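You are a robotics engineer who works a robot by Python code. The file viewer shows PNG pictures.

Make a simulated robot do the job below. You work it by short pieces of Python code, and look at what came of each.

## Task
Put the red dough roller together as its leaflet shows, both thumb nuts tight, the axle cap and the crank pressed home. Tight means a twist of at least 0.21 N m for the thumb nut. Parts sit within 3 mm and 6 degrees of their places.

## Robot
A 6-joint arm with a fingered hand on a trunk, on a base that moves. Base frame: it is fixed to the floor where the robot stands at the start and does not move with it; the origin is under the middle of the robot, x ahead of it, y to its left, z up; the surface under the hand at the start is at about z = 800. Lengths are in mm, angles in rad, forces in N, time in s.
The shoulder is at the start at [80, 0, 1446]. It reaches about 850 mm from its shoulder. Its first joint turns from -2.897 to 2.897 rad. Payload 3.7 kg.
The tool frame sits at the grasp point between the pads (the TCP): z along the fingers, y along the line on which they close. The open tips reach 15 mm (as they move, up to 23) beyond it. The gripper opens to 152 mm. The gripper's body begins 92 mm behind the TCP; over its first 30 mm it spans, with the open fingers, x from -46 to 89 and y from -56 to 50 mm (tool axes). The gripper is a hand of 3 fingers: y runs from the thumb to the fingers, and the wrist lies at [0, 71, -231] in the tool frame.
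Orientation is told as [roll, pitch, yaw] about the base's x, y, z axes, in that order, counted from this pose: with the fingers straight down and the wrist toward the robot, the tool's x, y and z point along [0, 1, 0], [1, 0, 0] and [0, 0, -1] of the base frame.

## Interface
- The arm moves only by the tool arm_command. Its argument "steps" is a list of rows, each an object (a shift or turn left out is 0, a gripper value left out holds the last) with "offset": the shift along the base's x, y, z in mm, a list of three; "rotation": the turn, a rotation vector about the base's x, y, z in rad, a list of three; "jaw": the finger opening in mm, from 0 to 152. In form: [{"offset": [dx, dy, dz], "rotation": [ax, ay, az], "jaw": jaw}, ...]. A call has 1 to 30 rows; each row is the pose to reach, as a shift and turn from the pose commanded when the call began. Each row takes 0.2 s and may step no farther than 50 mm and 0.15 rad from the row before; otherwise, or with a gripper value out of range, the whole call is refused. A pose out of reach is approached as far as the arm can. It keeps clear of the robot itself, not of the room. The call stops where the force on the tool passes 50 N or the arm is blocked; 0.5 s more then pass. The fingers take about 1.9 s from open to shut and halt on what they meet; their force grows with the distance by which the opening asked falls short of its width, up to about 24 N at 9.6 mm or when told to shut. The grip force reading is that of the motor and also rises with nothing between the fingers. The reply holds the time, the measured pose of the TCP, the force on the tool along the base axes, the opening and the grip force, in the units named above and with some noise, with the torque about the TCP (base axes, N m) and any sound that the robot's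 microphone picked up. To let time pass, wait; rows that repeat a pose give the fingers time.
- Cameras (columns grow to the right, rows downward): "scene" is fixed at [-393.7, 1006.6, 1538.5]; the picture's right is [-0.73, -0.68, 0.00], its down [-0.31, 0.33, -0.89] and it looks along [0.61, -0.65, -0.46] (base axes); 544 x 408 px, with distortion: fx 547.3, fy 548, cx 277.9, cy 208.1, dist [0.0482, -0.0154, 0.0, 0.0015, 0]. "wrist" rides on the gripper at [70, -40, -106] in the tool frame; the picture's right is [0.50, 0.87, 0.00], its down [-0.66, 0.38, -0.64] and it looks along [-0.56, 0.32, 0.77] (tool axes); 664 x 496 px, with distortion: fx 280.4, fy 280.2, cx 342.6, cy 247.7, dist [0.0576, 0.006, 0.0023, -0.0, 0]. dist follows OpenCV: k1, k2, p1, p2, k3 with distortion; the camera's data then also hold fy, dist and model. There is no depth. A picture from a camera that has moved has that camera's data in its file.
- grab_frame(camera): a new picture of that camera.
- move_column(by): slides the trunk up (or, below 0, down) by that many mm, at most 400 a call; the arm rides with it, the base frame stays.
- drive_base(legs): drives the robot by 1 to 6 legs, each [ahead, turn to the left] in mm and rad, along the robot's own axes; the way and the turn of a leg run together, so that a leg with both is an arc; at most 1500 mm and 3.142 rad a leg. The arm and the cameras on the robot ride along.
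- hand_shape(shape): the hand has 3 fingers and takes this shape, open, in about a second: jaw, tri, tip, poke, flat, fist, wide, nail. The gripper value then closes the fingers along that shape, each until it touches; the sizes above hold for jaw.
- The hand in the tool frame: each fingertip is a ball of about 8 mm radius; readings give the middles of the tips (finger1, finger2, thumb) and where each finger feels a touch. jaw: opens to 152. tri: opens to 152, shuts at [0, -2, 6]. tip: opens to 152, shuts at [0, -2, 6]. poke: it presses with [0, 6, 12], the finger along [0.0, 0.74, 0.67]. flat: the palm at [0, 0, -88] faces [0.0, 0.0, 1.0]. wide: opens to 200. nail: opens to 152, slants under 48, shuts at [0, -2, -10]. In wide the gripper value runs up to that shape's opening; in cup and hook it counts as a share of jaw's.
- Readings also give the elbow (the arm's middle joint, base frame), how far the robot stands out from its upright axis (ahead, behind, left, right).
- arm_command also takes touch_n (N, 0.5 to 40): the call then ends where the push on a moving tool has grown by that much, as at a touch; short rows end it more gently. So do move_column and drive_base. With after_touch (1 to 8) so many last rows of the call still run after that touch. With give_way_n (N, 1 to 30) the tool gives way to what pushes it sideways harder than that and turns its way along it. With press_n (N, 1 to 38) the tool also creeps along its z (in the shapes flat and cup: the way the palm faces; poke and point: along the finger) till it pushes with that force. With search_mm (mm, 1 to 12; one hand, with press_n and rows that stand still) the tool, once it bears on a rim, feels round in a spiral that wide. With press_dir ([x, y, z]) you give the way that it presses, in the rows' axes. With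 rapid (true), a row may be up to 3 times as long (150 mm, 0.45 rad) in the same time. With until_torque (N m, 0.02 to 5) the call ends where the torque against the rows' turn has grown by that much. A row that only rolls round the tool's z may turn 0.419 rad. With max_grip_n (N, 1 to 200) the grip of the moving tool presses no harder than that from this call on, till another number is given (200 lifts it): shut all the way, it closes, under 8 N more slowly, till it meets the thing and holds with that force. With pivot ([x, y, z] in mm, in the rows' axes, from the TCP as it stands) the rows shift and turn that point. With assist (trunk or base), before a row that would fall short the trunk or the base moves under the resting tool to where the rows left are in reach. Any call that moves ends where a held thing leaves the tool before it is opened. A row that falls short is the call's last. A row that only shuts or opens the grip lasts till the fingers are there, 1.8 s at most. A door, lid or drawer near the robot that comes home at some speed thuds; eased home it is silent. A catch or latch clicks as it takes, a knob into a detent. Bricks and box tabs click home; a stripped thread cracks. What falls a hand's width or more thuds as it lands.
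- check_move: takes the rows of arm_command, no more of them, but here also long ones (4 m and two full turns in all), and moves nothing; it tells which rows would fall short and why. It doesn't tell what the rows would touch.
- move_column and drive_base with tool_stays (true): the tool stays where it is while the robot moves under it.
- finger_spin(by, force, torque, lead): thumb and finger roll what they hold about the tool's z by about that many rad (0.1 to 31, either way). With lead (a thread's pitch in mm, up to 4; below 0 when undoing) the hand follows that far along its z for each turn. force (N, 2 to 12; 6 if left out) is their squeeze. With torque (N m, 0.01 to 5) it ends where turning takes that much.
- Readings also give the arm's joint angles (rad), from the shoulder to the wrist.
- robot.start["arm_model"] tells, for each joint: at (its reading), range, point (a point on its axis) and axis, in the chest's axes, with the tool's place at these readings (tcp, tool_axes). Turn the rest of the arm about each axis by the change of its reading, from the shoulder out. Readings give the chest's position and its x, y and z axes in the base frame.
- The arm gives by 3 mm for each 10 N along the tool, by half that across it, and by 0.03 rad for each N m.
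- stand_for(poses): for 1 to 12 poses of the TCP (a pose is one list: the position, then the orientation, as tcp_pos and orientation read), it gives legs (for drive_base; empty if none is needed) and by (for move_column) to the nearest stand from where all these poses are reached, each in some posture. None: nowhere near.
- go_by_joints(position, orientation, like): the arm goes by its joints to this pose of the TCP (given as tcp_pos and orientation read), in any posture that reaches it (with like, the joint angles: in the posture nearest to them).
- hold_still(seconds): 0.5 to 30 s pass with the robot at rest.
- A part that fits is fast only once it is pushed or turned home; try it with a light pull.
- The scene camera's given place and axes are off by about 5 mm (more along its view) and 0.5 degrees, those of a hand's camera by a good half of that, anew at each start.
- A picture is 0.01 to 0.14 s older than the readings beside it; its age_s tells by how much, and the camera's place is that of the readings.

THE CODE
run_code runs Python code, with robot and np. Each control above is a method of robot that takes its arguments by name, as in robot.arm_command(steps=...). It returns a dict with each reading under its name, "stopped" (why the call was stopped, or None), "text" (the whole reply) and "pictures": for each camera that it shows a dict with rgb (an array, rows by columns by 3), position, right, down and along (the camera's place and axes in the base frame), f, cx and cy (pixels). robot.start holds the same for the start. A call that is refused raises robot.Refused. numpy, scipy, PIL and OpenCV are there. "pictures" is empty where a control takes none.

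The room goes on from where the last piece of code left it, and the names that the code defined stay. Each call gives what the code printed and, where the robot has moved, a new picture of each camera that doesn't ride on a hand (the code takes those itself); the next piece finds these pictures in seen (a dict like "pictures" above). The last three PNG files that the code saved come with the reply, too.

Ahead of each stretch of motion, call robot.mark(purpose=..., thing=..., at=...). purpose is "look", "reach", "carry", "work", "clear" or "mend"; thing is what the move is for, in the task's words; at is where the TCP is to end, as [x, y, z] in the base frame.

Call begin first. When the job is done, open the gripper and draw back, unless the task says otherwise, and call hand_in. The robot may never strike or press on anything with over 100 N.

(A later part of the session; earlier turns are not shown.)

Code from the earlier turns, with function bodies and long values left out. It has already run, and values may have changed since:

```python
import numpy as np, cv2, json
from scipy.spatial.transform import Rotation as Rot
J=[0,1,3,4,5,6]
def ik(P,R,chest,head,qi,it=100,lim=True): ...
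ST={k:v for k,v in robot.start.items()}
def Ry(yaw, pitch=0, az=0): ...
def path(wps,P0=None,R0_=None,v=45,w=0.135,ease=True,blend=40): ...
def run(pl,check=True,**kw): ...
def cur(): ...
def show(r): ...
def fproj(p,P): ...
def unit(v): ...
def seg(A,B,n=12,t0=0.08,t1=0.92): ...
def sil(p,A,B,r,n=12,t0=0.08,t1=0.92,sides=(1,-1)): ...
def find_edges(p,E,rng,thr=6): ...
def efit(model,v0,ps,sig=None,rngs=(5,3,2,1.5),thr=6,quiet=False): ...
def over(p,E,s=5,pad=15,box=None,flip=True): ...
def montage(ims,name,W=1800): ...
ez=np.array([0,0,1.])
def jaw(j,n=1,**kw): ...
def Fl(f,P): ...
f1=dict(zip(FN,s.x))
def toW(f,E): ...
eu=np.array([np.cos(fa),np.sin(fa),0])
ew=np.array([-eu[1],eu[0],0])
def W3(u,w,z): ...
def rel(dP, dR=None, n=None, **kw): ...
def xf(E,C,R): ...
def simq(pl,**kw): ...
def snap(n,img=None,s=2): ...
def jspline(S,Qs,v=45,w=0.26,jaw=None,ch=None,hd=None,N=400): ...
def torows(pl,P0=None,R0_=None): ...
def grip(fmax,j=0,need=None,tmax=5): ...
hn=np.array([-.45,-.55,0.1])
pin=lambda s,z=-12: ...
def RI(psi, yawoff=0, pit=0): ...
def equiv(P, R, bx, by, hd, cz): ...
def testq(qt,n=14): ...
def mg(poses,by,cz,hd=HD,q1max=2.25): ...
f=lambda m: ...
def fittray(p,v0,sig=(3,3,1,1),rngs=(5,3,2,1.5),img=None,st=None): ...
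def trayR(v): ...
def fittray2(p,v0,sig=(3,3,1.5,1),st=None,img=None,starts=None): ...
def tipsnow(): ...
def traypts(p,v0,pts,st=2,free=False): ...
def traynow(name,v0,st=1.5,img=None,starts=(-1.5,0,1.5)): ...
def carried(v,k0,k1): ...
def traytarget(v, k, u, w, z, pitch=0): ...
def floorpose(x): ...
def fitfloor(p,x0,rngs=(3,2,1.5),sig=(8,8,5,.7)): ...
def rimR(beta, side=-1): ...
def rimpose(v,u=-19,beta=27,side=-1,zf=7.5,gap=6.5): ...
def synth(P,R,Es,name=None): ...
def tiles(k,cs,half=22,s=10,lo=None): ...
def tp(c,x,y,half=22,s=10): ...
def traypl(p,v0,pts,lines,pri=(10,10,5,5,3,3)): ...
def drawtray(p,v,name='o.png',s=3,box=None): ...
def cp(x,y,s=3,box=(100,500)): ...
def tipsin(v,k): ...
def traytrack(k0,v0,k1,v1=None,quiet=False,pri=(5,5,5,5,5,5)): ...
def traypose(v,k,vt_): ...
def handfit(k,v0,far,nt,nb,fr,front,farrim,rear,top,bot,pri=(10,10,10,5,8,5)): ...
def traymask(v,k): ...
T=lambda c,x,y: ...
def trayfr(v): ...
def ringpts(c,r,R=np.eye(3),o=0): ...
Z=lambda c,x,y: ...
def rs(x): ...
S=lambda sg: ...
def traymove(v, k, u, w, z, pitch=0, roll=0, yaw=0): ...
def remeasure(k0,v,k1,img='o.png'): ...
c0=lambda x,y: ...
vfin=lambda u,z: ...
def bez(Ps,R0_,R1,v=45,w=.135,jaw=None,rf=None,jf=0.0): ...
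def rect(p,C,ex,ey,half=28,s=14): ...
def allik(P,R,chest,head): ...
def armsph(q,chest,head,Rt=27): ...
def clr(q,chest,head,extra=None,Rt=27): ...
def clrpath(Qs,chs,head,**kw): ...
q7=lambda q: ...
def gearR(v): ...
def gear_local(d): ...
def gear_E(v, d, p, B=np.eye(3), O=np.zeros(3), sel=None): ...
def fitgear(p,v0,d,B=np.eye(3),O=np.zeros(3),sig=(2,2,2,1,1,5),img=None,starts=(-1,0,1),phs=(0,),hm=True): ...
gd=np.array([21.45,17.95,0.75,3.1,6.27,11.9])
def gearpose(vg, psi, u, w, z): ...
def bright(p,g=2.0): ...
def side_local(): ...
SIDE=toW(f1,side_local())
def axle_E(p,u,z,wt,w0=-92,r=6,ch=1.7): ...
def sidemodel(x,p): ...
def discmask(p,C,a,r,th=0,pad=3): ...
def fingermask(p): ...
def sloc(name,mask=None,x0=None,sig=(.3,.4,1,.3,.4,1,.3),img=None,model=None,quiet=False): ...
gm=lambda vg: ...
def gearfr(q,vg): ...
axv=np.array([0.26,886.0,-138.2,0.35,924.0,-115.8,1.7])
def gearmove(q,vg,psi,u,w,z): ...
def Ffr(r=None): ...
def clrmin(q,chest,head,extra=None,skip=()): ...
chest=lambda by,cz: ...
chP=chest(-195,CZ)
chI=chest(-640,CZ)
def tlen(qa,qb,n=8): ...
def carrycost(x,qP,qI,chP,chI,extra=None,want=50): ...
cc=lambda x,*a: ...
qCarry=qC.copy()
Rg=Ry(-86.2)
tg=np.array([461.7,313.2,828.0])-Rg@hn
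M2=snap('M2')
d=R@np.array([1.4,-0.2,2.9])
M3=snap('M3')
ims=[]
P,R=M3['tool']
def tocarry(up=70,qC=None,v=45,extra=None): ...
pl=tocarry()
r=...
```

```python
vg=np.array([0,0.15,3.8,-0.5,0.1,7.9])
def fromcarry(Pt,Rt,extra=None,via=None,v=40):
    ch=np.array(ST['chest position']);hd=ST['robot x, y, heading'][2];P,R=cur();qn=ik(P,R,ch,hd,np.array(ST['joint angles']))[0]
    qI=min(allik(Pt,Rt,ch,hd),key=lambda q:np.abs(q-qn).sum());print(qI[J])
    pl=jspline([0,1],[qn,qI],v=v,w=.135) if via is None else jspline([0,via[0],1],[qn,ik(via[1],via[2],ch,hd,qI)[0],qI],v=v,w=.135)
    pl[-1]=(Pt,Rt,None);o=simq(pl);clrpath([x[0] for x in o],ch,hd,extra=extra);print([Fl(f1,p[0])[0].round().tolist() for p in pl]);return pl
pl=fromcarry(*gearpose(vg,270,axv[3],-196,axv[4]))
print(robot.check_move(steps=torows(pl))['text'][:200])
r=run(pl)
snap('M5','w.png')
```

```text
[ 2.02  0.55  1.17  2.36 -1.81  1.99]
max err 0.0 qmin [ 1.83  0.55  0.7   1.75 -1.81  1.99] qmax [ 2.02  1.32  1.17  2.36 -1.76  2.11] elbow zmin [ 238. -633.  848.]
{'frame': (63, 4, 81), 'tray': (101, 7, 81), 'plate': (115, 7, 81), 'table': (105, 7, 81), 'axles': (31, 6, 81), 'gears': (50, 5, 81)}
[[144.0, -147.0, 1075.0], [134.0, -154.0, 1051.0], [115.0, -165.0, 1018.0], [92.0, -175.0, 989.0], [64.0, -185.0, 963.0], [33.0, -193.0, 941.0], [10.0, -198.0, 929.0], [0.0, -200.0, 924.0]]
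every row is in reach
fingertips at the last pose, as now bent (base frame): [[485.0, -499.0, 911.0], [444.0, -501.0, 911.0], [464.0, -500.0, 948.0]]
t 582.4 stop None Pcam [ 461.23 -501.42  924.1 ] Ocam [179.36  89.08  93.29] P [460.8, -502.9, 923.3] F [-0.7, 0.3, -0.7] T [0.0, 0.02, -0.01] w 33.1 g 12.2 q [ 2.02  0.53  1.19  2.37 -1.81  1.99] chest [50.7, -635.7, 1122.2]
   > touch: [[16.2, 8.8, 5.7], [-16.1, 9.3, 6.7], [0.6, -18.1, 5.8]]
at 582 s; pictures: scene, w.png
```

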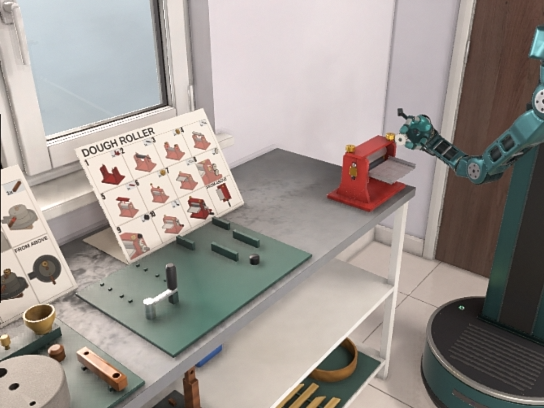

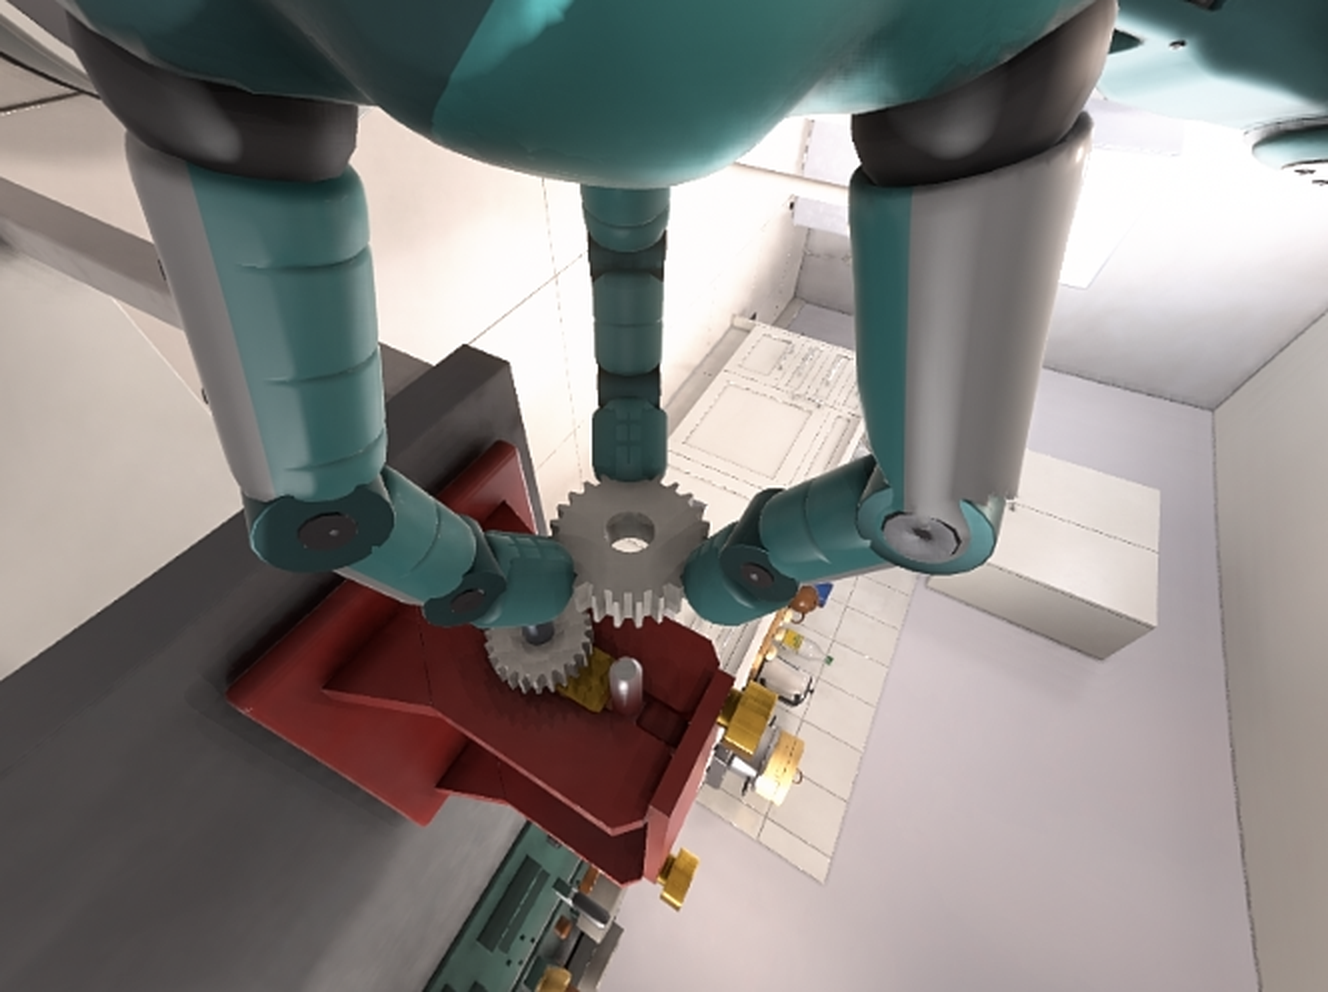

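```python
def side_local2():
    f=f1;E=[side_local()];bu,bw,zb=f['bu'],f['bw'],f['zb']
    E+=[seg((bu,-bw,zb),(bu,bw,zb),14),seg((-bu,-bw,zb),(bu,-bw,zb),10),seg((28,-92.8,959.25),(28,92.8,959.25),10),seg((28,-92.8,951),(28,92.8,951),10)]
    return np.vstack(E)
SIDE0=SIDE.copy();SIDE=toW(f1,np.vstack([side_local(),seg((28,-92.8,959.25),(28,92.8,959.25),10),seg((28,-92.8,951),(28,92.8,951),10)]))
def upmodel(x,p): return np.vstack([SIDE,axle_E(p,x[3],x[4],x[5],ch=x[6]),sil(p,W3(x[0],-104,x[1]),W3(x[0],-136,x[1]),6,8)])
q=sloc('M5',gm(vg),img='m.png',model=upmodel,sig=(.2,.2,.5,.3,.3,.7,.2))
ims=[];v5=fitgear(q,vg,gd-[.1,.1,.1,.1,0,0],q['tool'][1],q['tool'][0],img=ims);gearfr(q,v5)
BG=np.c_[eu,-ez,ew];print(np.linalg.det(BG))
def lowgear(q,v0=(0.3,-886.0,-102.5,0,0,0),img=None,maskx=None):
    # frame-basis fit of a mounted gear; the inside of the face is masked (axle)
    p=dict(q);O=W3(0,0,0);C=O+BG@np.array(v0[:3]);M=fingermask(dict(q,rgb=q['rgb0']))|discmask(q,C-ew*36,ew,7,48,pad=2)
    if maskx is not None: M=M|maskx
    d=gd-[.3,.3,.2,.2,0,0];res=[];p['mask']=M
    F=gear_local(d)
    def m(v,p):
        R=BG@gearR(v);C=O+BG@v[:3];top=xf(F,C,R);bot=xf(F,C+R[:,2]*12,R);return np.vstack([top,bot[selb]])
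    c=unit(np.cross(np.cross(ew,p['position']-C),ew));selb=(((xf(F,C,BG)[:,:3]-C)@c)/19>.75)&(np.arange(len(F))%5!=4)
    for ph in np.arange(0,15,2.5):
        v=efit(m,np.array(v0,float)+[0,0,0,0,0,ph],[p],[.4,.4,1.5,.3,.3,5],rngs=(1.5,1,1),thr=4,quiet=True);E=m(v,p);uv,n,ok=find_edges(p,E,1,4);dd=np.abs(((uv-fproj(p,E[:,:3]))*n).sum(1));res.append((np.mean(np.where(ok,np.minimum(dd,.7),.7)),v,E[ok]))
    res.sort(key=lambda x:x[0])
    for c_,v,_ in res[:3]: print('  %.3f'%c_,v,'phase ccw %.1f'%((-v[5])%15))
    if img is not None: img.append(over(p,res[0][2],s=12,pad=8))
    return res[0][1]
vl=lowgear(q,img=ims,maskx=gm(vg)(q));montage(ims,'m2.png')
```

```text
0.322 shift [-2.21 -1.5   1.52] x [   0.33  885.93 -138.2    -0.19  925.1  -115.21    1.59] n 165 med 0.18
  0.327 shift [-2.15 -1.46  1.49] x [   0.33  885.93 -138.2    -0.21  925.08 -115.32    1.23] n 166 med 0.18
  0.328 shift [-2.2  -1.49  1.51] x [   0.33  885.93 -138.2    -0.21  925.09 -115.31    1.22] n 166 med 0.18
  0.238 [ 0.4   0.16  3.67 -1.16 -0.17  8.06]
  0.239 [ 0.39  0.16  3.68 -1.17 -0.16  8.04]
  0.246 [ 0.42  0.14  3.63 -1.17 -0.14  8.04]
gear outer centre [  -4.41 -195.08  925.16] axis deg (u,z) [ 0.41 -0.26] tooth phase 7.2
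1.0
  0.549 [   0.23 -885.97 -102.46   -0.18   -0.11    4.62] phase ccw 10.4
  0.555 [   0.85 -885.51 -102.96   -0.06   -0.05    5.37] phase ccw 9.6
  0.557 [   0.84 -885.82 -103.4     0.02    0.01   -0.92] phase ccw 0.9
at 582 s; pictures: m.png, m2.png
```

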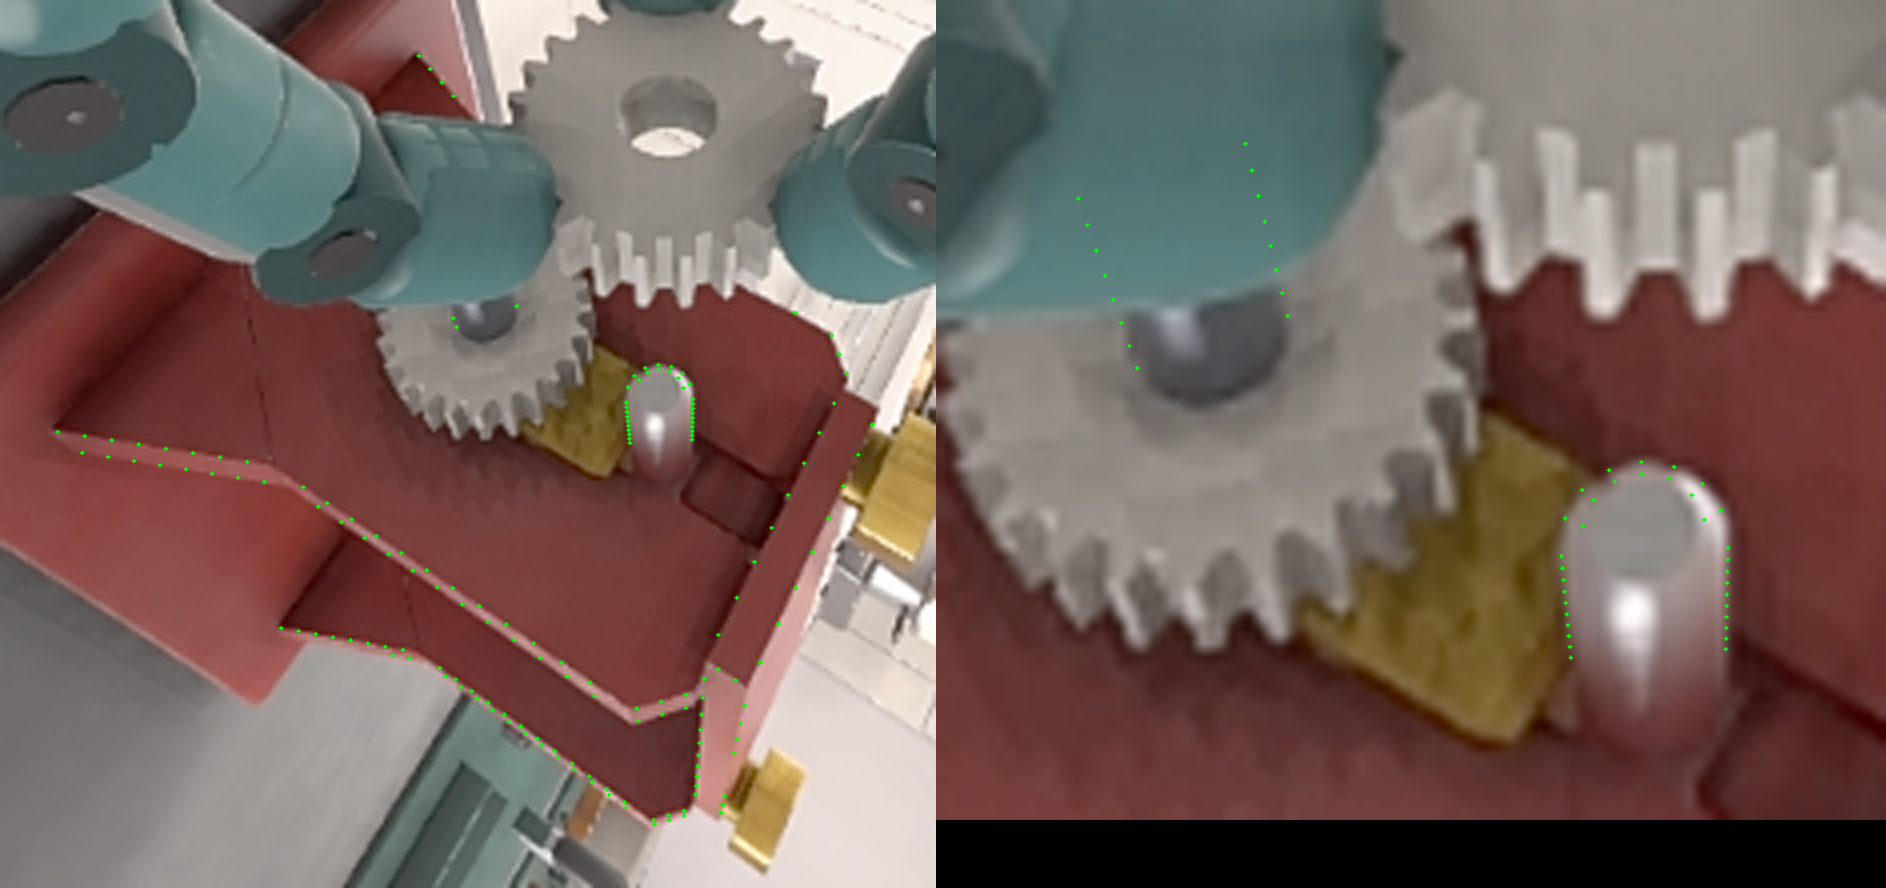

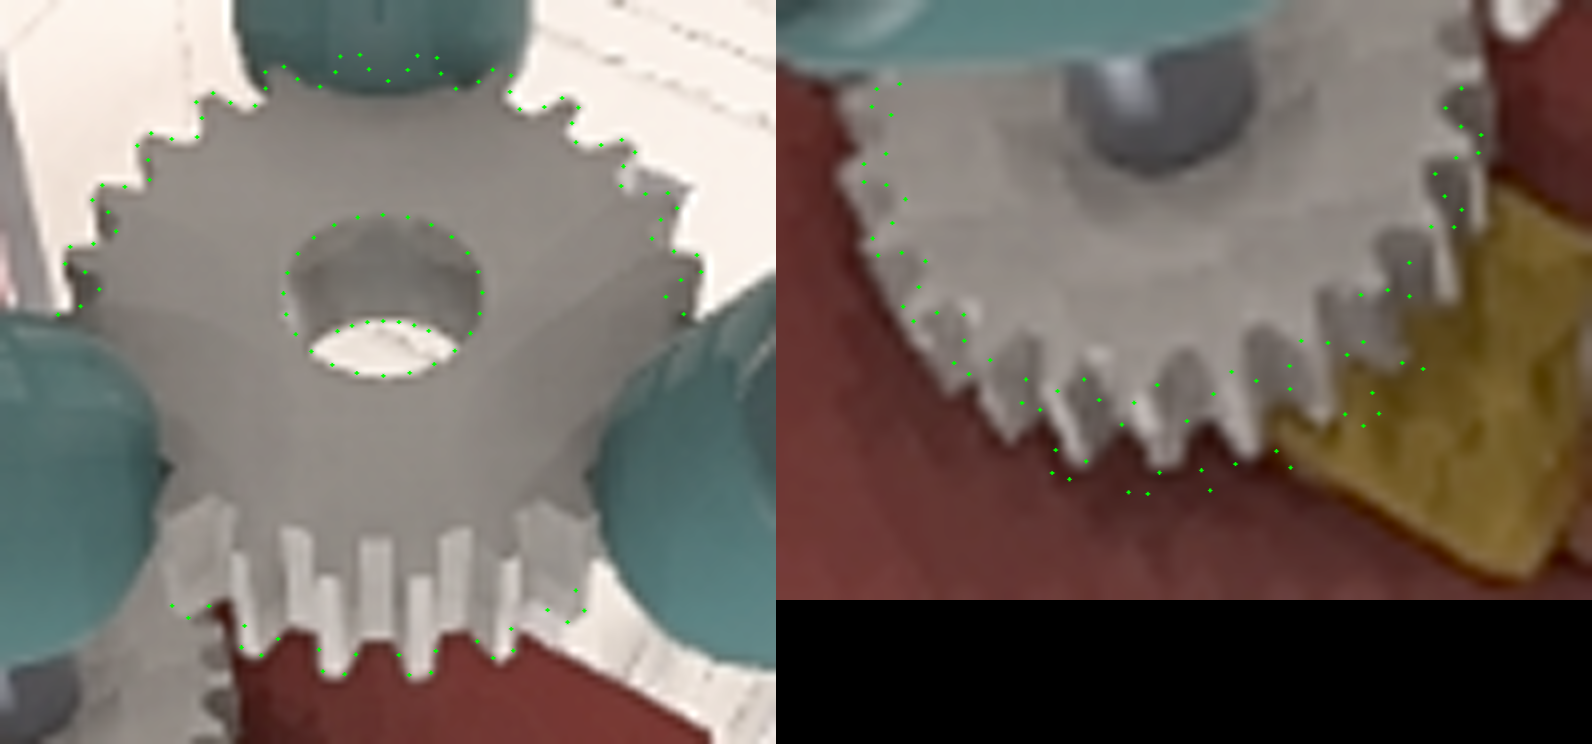

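```python
for w in(-104.5,-106.5,-108.5,-110.5):
    print(w);ims=[];vl=lowgear(q,(0.3,-886.0,w,0,0,0),img=ims,maskx=gm(vg)(q))
    if w==-106.5: im0=ims[0]
im=rect(q,W3(0.3,-106.5,886),eu,ez,half=26,s=14)
for k in range(24):
    a=np.radians(15*k);cv2.line(im,(int(364+14*17.2*np.cos(a)),int(364-14*17.2*np.sin(a))),(int(364+14*20.8*np.cos(a)),int(364-14*20.8*np.sin(a))),(0,0,255),1)
cv2.circle(im,(364,364),84,(255,0,0),1);cv2.circle(im,(364,364),int(17.2*14),(255,0,0),1)
montage([im0,im],'m2.png')
```

```text
-104.5
  0.422 [   0.59 -886.23 -108.58   -0.11    0.2    12.26] phase ccw 2.7
  0.512 [   0.38 -885.97 -107.34   -0.23    0.04   -1.91] phase ccw 1.9
  0.547 [   0.51 -886.   -106.05   -0.01   -0.09    0.27] phase ccw 14.7
-106.5
  0.422 [   0.67 -886.33 -108.84   -0.11    0.18   12.26] phase ccw 2.7
  0.423 [   0.69 -886.34 -108.89   -0.15    0.21   12.23] phase ccw 2.8
  0.433 [   0.68 -886.36 -108.94   -0.12    0.15   -2.74] phase ccw 2.7
-108.5
  0.421 [   0.76 -886.44 -109.15   -0.14    0.21   12.23] phase ccw 2.8
  0.421 [   0.77 -886.44 -109.16   -0.14    0.21   12.23] phase ccw 2.8
  0.433 [   0.76 -886.46 -109.2    -0.12    0.14   -2.73] phase ccw 2.7
-110.5
  0.419 [   0.85 -886.55 -109.44   -0.14    0.18   12.25] phase ccw 2.7
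  0.421 [   0.84 -886.55 -109.43   -0.14    0.19   12.26] phase ccw 2.7
  0.430 [   0.75 -886.56 -109.37   -0.07    0.1    -2.56] phase ccw 2.6
at 582 s; pictures: m2.png
```

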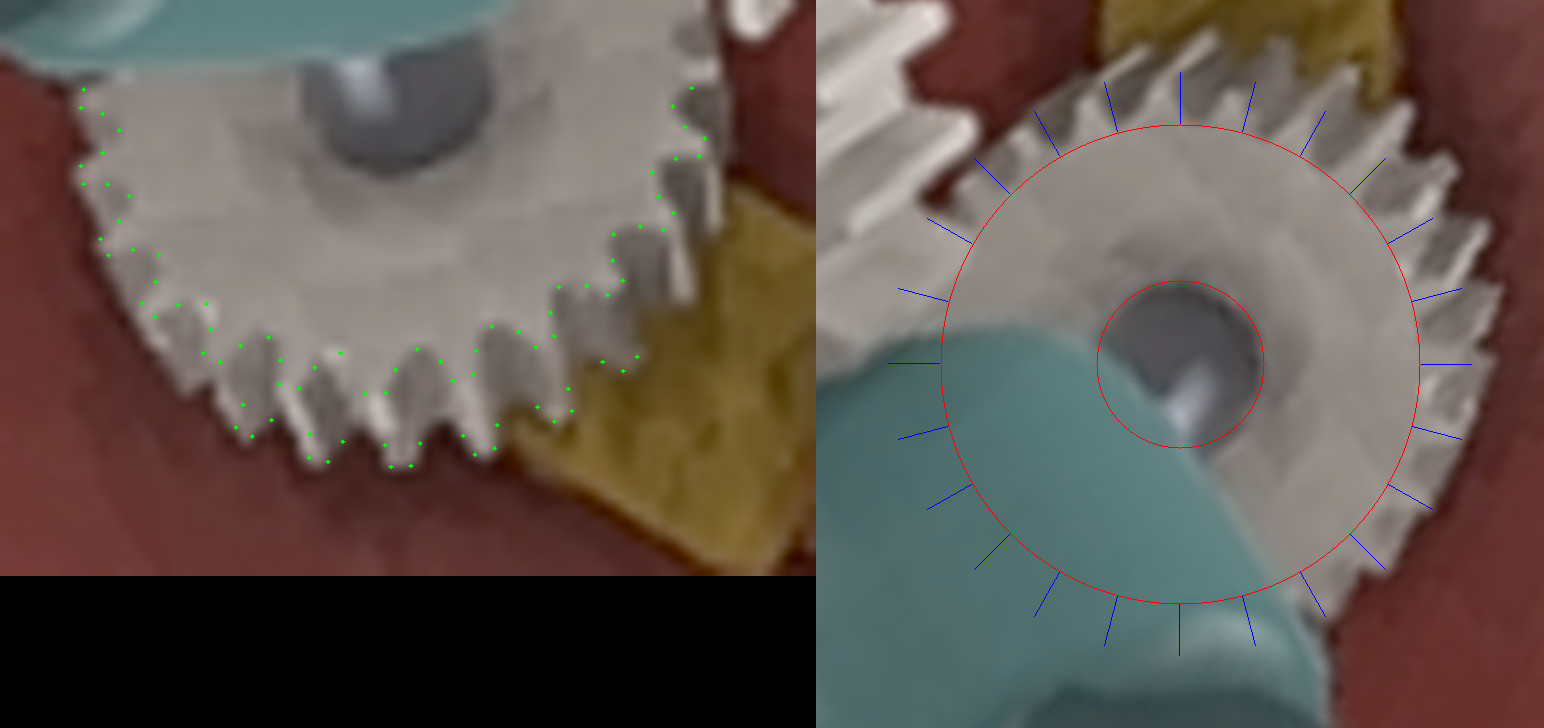

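```python
vg=np.array([0.25,0.15,3.7,-0.8,-0.05,8.0]);axv=np.array([0.3,886.0,-138.2,-0.2,925.0,-115.5,1.7])
dP,dR=gearmove(q,vg,274.6,axv[3],-133,axv[4])
r=rel(dP,dR,n=5)
snap('M6');q=sloc('M6',gm(vg),sig=(.1,.1,.3,.1,.1,.3,.1),img='m.png',model=upmodel);gearfr(q,vg)
```

```text
dP (u,w,z) [ 4.4 62.  -0.2] dR deg [ 0.2  -4.34  0.52]
t 583.8 stop None Pcam [ 463.47 -441.31  923.42] Ocam [99.97 85.81 14.51] P [463.7, -442.1, 922.8] F [-0.3, 0.0, -0.6] T [0.02, -0.04, -0.02] w 33.1 g 11.6 q [ 1.89  0.49  1.25  2.35 -1.75  1.87] chest [50.7, -635.7, 1122.2]
   > touch: [[16.5, 9.4, 6.0], [-16.1, 8.8, 6.1], [0.1, -18.6, 6.1]]
  0.359 shift [-1.54 -0.63  1.03] x [   0.25  886.06 -138.2    -0.2   925.   -115.5     1.7 ] n 143 med 0.17
  0.359 shift [-1.54 -0.64  0.98] x [   0.25  886.06 -138.2    -0.2   925.   -115.5     1.7 ] n 143 med 0.17
  0.359 shift [-1.55 -0.63  1.03] x [   0.25  886.06 -138.2    -0.2   925.   -115.5     1.7 ] n 143 med 0.17
gear outer centre [   2.44 -134.46  924.32] axis deg (u,z) [-0.12 -0.02] tooth phase 11.3
at 584 s; pictures: scene
```

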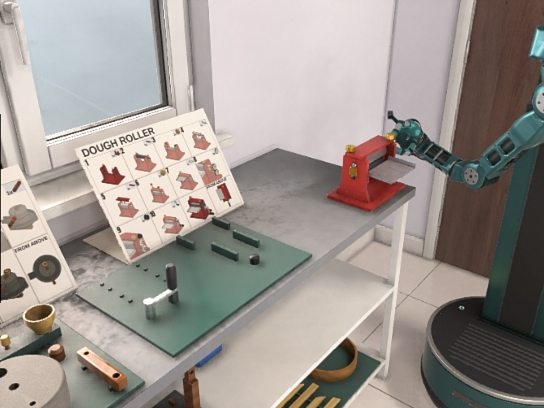

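View /tmp/m.png

```text
The path /tmp/m.png does not exist. Please provide a valid path.
```

```python
import os;print(os.getcwd())
E=upmodel(q['x'],q);montage([over(q,E,s=4,box=(230,40,520,330))],'n.png')
v6=fitgear(q,vg,gd-[.1,.1,.1,.1,0,0],q['tool'][1],q['tool'][0])
```

```text
/workdir/runs/start0
  0.220 [ 0.48  0.08  3.4  -1.27  0.47  7.97]
  0.220 [ 0.44  0.11  3.46 -1.27  0.44  7.98]
  0.222 [ 0.46  0.09  3.42 -1.25  0.45  7.99]
at 584 s; pictures: n.png
```

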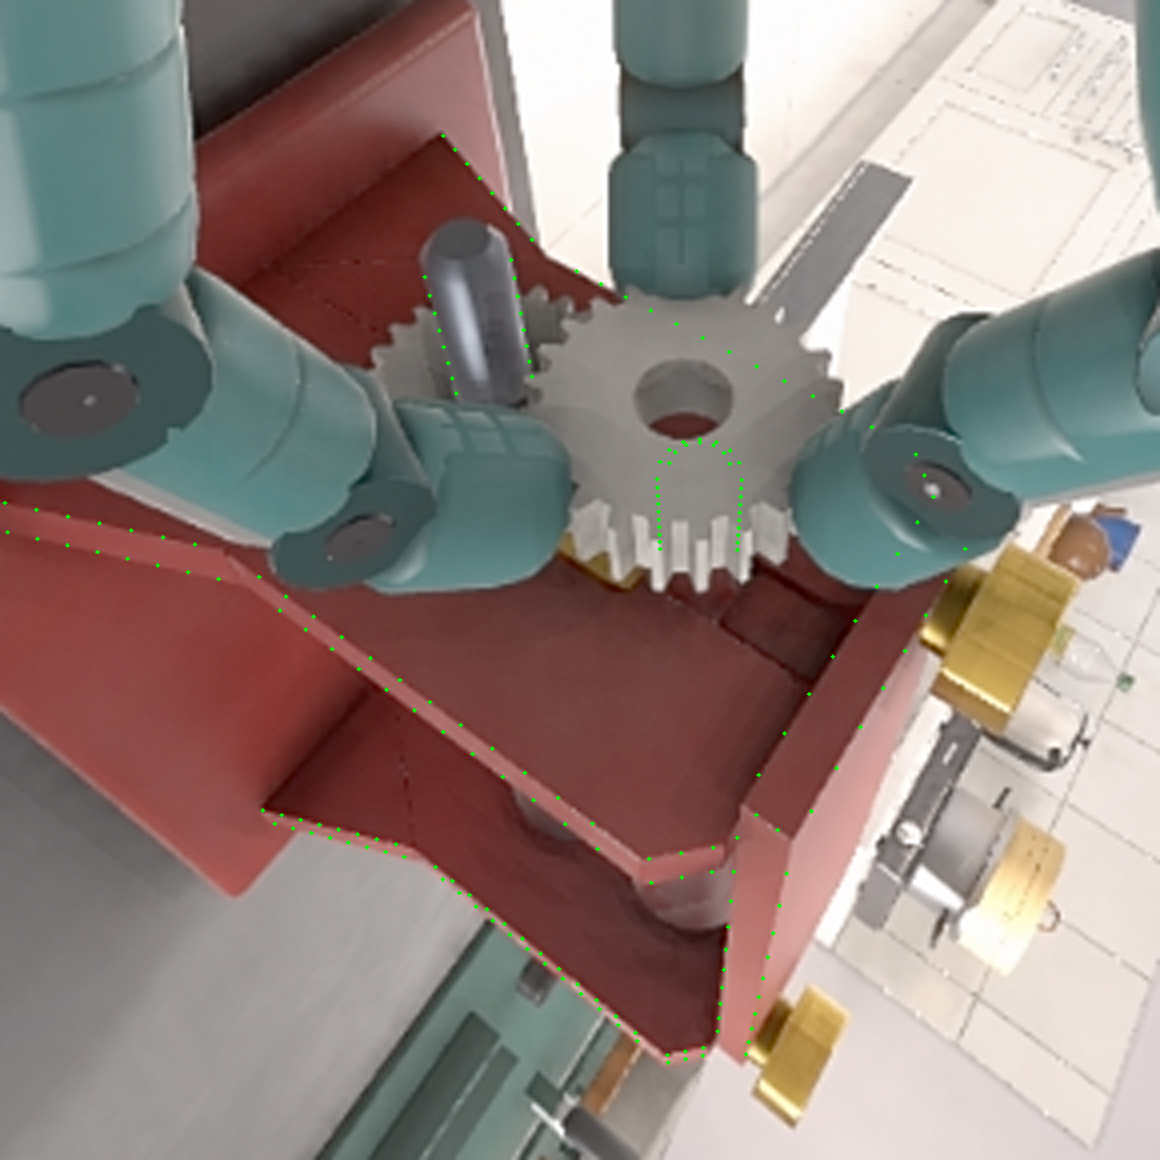

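```python
dP,dR=gearmove(q,vg,274.6+0.5,axv[3],-133,axv[4]-.1)
rows=[{'offset':(dP+ew*d).tolist(),'rotation':dR.tolist()} for d in(0,2,5,8,11,14,17,19,21)]
r=robot.arm_command(steps=rows,touch_n=6);show(r);Ffr()
snap('M7');q=sloc('M7',gm(vg),sig=(.1,.1,.3,.1,.1,.3,.1),model=upmodel);gearfr(q,vg)
ims=[];vl=lowgear(q,(0.3,-886.0,-104,0,0,0),img=ims,maskx=gm(vg)(q));montage([over(q,E[:1]*0+1e5,s=7,box=(290,160,440,300))]+ims,'n.png')
```

```text
dP (u,w,z) [-2.7  1.5  0.6] dR deg [ 0.08 -0.85 -0.12]
t 585.9 stop None Pcam [ 459.05 -420.77  924.25] Ocam [93.85 84.57  8.38] P [458.0, -421.4, 925.1] F [-0.9, -0.9, -1.9] T [-0.03, 0.03, 0.01] w 33.0 g 12.1 q [ 1.84  0.47  1.31  2.34 -1.71  1.85] chest [50.9, -635.7, 1122.2]
   > touch: [[16.8, 9.0, 6.2], [-16.2, 9.0, 6.1], [0.1, -19.5, 6.4]]
F (u,w,z) [-1.  -0.8 -1.9] T [-0.03  0.03  0.01]
  0.400 shift [-1.83 -0.26  1.16] x [   0.2   886.08 -138.2    -0.2   925.   -115.5     1.7 ] n 137 med 0.22
  0.400 shift [-1.83 -0.24  1.15] x [   0.2   886.08 -138.2    -0.2   925.   -115.5     1.7 ] n 138 med 0.22
  0.401 shift [-1.84 -0.24  1.15] x [   0.2   886.08 -138.2    -0.2   925.   -115.5     1.7 ] n 137 med 0.22
gear outer centre [  -0.83 -113.27  925.38] axis deg (u,z) [-0.13 -0.33] tooth phase 12.5
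  0.647 [  -0.26 -886.3  -105.31   -0.06   -0.14    5.24] phase ccw 9.8
  0.653 [  -0.2  -886.25 -104.37    0.03   -0.08    9.9 ] phase ccw 5.1
  0.659 [   0.21 -885.98 -104.46   -0.07    0.04    2.29] phase ccw 12.7
at 586 s; pictures: scene, n.png
```

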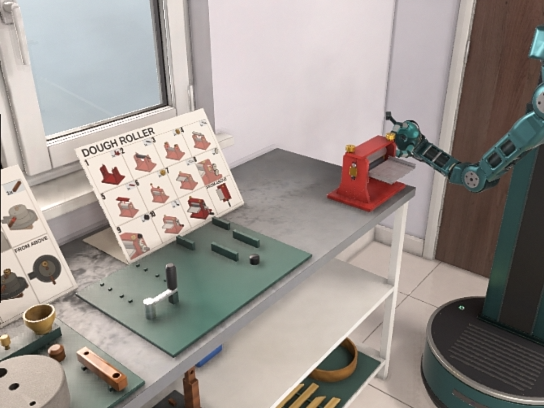

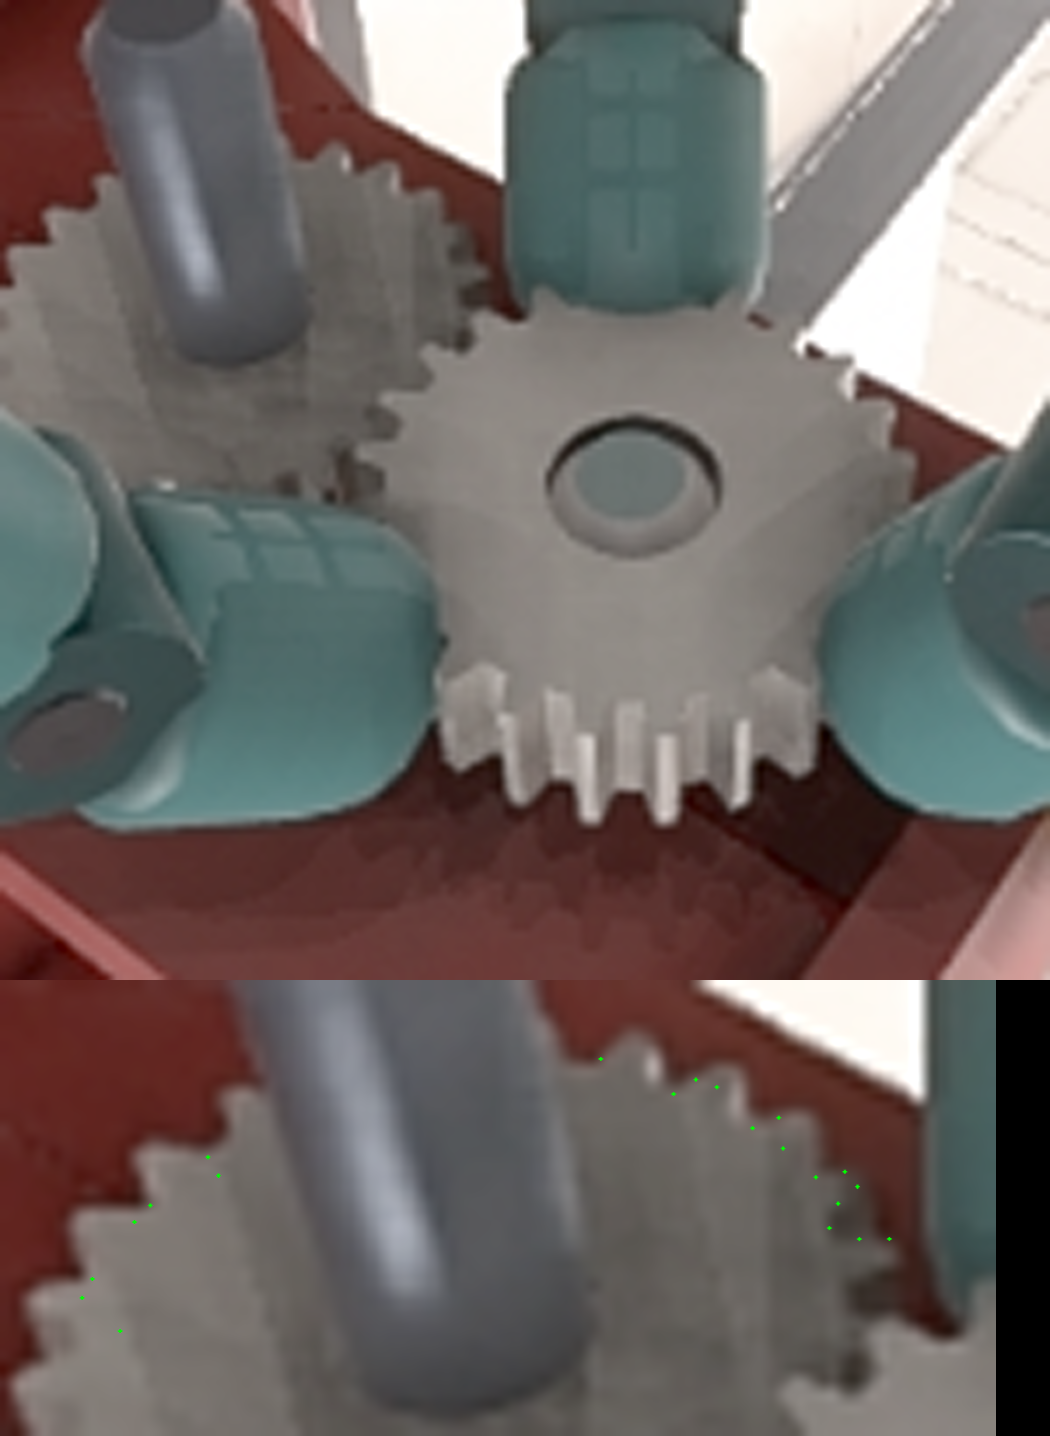

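```python
def lowgear2(q,ws,z=886.0,u=0.2,maskx=None,img=None,axl=36):
    out=[]
    import io,contextlib
    for w in ws:
        ims=[];b=io.StringIO()
        with contextlib.redirect_stdout(b): v=lowgear(q,(u,-z,w,0,0,0),img=ims,maskx=maskx)
        l=b.getvalue().split('\n')[0];out.append((float(l.split()[0]),v,ims[0],l))
    out.sort(key=lambda x:x[0])
    for o in out[:3]: print(o[3])
    if img is not None: img.append(out[0][2])
    return out[0][1]
ims=[];vl=lowgear2(q,(-102,-104,-106,-108,-110),maskx=gm(vg)(q),img=ims)
im=rect(q,W3(0,vl[2],905),eu,ez,half=40,s=11);montage(ims+[im],'n.png')
```

```text
0.608 [   0.67 -886.22 -108.3     0.05   -0.     12.58] phase ccw 2.4
  0.616 [   0.22 -885.91 -108.67   -0.02    0.05   -0.02] phase ccw 0.0
  0.617 [   0.24 -886.32 -107.29   -0.04   -0.14   10.06] phase ccw 4.9
at 586 s; pictures: n.png
```

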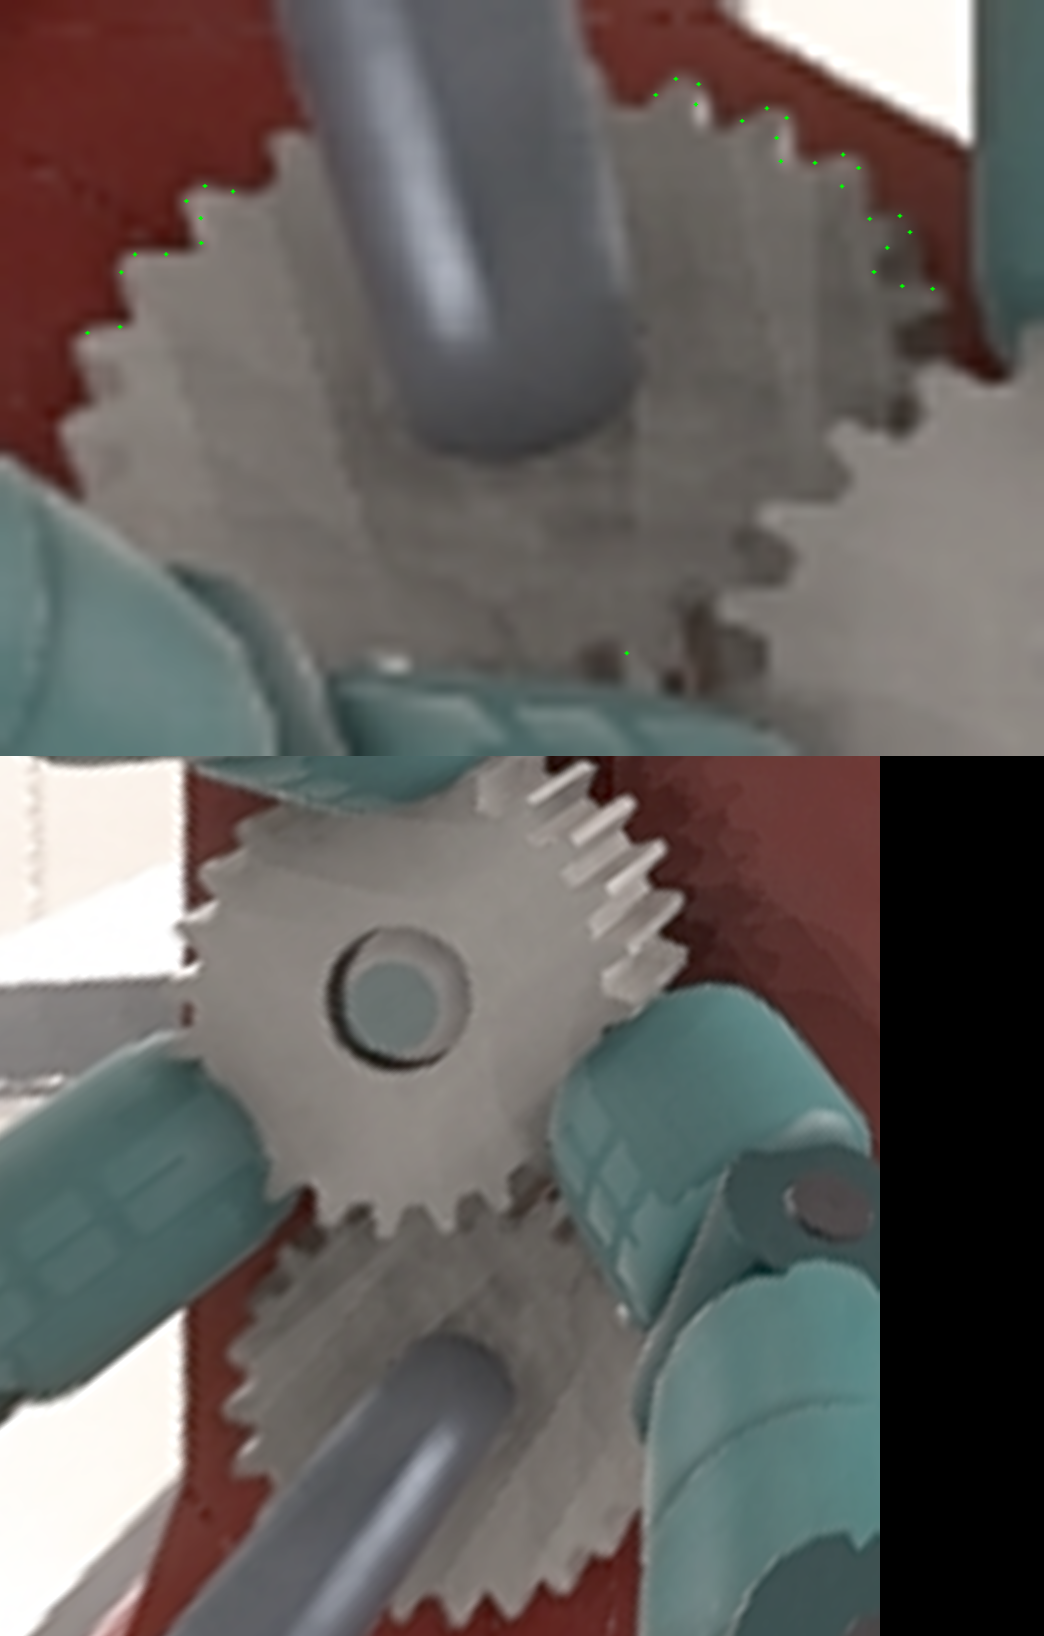

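```python
rv=Rot.from_matrix(RI(267.5)@RI(275).T).as_rotvec();print(rv)
c=0.4*eu+np.array([0,0,-.2])
rows=[{'offset':(c+ew*d).tolist(),'rotation':(rv*f_).tolist()} for d,f_ in((1,.5),(3,1),(6,1),(9,1),(11,1),(12.5,1),(14,1))]
r=robot.arm_command(steps=rows,touch_n=5);show(r);Ffr()
snap('M8');q=sloc('M8',gm(vg),sig=(.1,.1,.3,.1,.1,.3,.1),model=upmodel);v8g=fitgear(q,vg,gd-[.1,.1,.1,.1,0,0],q['tool'][1],q['tool'][0]);gearfr(q,v8g)
montage([over(q,E[:1]*0+1e5,s=7,box=(280,160,450,320))],'n.png')
```

```text
[-0.01  0.13  0.  ]
t 588.0 stop stopped in row 7: the force on the tool changed by as much as was asked; the commanded pose now lies on the row's line, as far along as the tool got Pcam [ 459.44 -408.47  922.34] Ocam [-101.86   87.71  172.82] P [458.4, -410.8, 923.7] F [-0.3, -2.5, -0.1] T [0.02, -0.01, 0.01] w 33.1 g 11.9 q [ 1.83  0.43  1.36  2.31 -1.6   1.95] chest [50.6, -636.1, 1122.2]
   > touch: [[15.8, 8.4, 5.3], [-16.9, 8.4, 5.7], [-1.0, -19.4, 7.6]]
   > stopped in row 7: the force on the tool changed by as much as was asked; the commanded pose now lies on the row's line, as far along as the tool got
F (u,w,z) [-0.5 -2.5 -0.1] T [ 0.02 -0.01  0.01]
  0.343 shift [-2.03 -1.78  2.52] x [   0.24  886.06 -138.2    -0.2   925.   -115.5     1.7 ] n 140 med 0.14
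  0.345 shift [-2.04 -1.77  2.52] x [   0.24  886.06 -138.2    -0.2   925.   -115.5     1.7 ] n 139 med 0.14
  0.346 shift [-2.03 -1.78  2.52] x [   0.24  886.07 -138.2    -0.2   925.   -115.5     1.7 ] n 139 med 0.14
  0.321 [ 0.6   0.06  3.01 -0.49  0.44  8.32]
  0.324 [ 0.6   0.06  2.98 -0.45  0.54  8.33]
  0.325 [ 0.67  0.01  2.87 -0.42  0.57  8.34]
gear outer centre [   0.63 -103.11  924.73] axis deg (u,z) [0.23 0.04] tooth phase 4.6
at 588 s; pictures: scene, n.png
```

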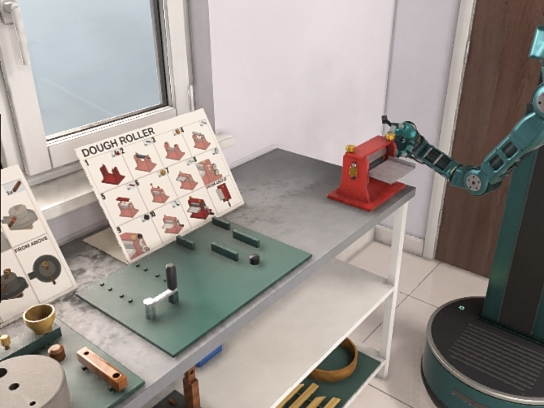

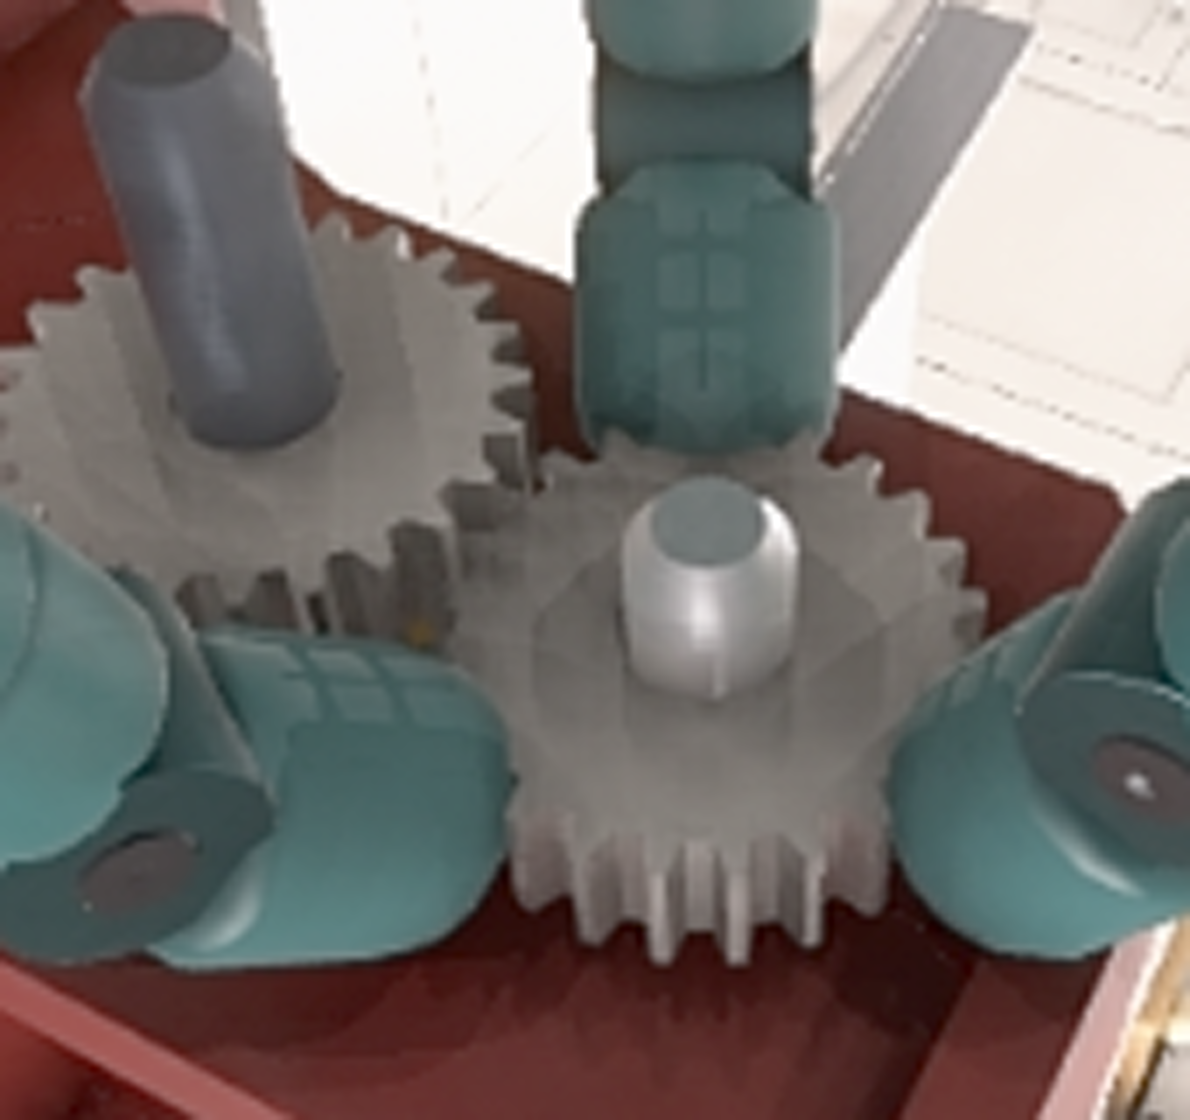

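```python
robot.mark(purpose='clear',thing='gear',at=(cur()[0]-27*ew).round(1).tolist())
r=jaw(48,n=1);Ffr();print(ST.get('touch'))
snap('M9');q=sloc('M9',gm(vg),sig=(.1,.1,.3,.1,.1,.3,.1),model=upmodel)
ims=[];vu=lowgear2(q,(-102,-105),z=924.8,u=0.2,img=ims);vl=lowgear2(q,(-105,-108,-110),img=ims,maskx=gm(vg)(q))
montage([over(q,E[:1]*0+1e5,s=5,box=(270,150,460,330))]+ims,'n.png',2200)
```

```text
t 589.5 stop None Pcam [ 461.32 -409.06  923.55] Ocam [-103.65   87.71  170.99] P [459.3, -409.4, 922.6] F [-0.3, -0.9, 0.4] T [0.01, -0.03, 0.05] w 50.7 g 0.1 q [ 1.82  0.43  1.36  2.31 -1.6   1.94] chest [50.6, -635.8, 1122.2]
   > mean force: [-0.34, -1.91, -0.56]
   > touch: [-, -, [0.1, -35.0, 14.0]]
tips [[27.2, 15.3, 6.1], [-27.8, 16.0, 5.9], [0.1, -35.6, 5.7]]
F (u,w,z) [-0.4 -0.9  0.4] T [ 0.01 -0.03  0.05]
[None, None, [0.1, -35.0, 14.0]]
  0.389 shift [-2.81 -0.29  1.38] x [   0.31  885.99 -138.2    -0.2   925.   -115.5     1.7 ] n 128 med 0.15
  0.389 shift [-2.82 -0.29  1.4 ] x [   0.31  885.99 -138.2    -0.2   925.   -115.5     1.7 ] n 128 med 0.17
  0.389 shift [-2.81 -0.29  1.41] x [   0.31  885.99 -138.2    -0.2   925.   -115.5     1.7 ] n 130 med 0.17
  0.274 [   1.09 -925.09 -104.36    0.12   -0.01   12.05] phase ccw 3.0
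  0.275 [   1.06 -925.07 -104.31    0.1    -0.04   12.04] phase ccw 3.0
  0.357 [   0.95 -886.62 -108.79   -0.05    0.03   -2.62] phase ccw 2.6
  0.525 [   0.54 -885.77 -110.27    0.53   -0.24    5.65] phase ccw 9.3
  0.552 [   0.52 -886.14 -105.71    0.07   -0.04   12.01] phase ccw 3.0
at 590 s; pictures: scene
```

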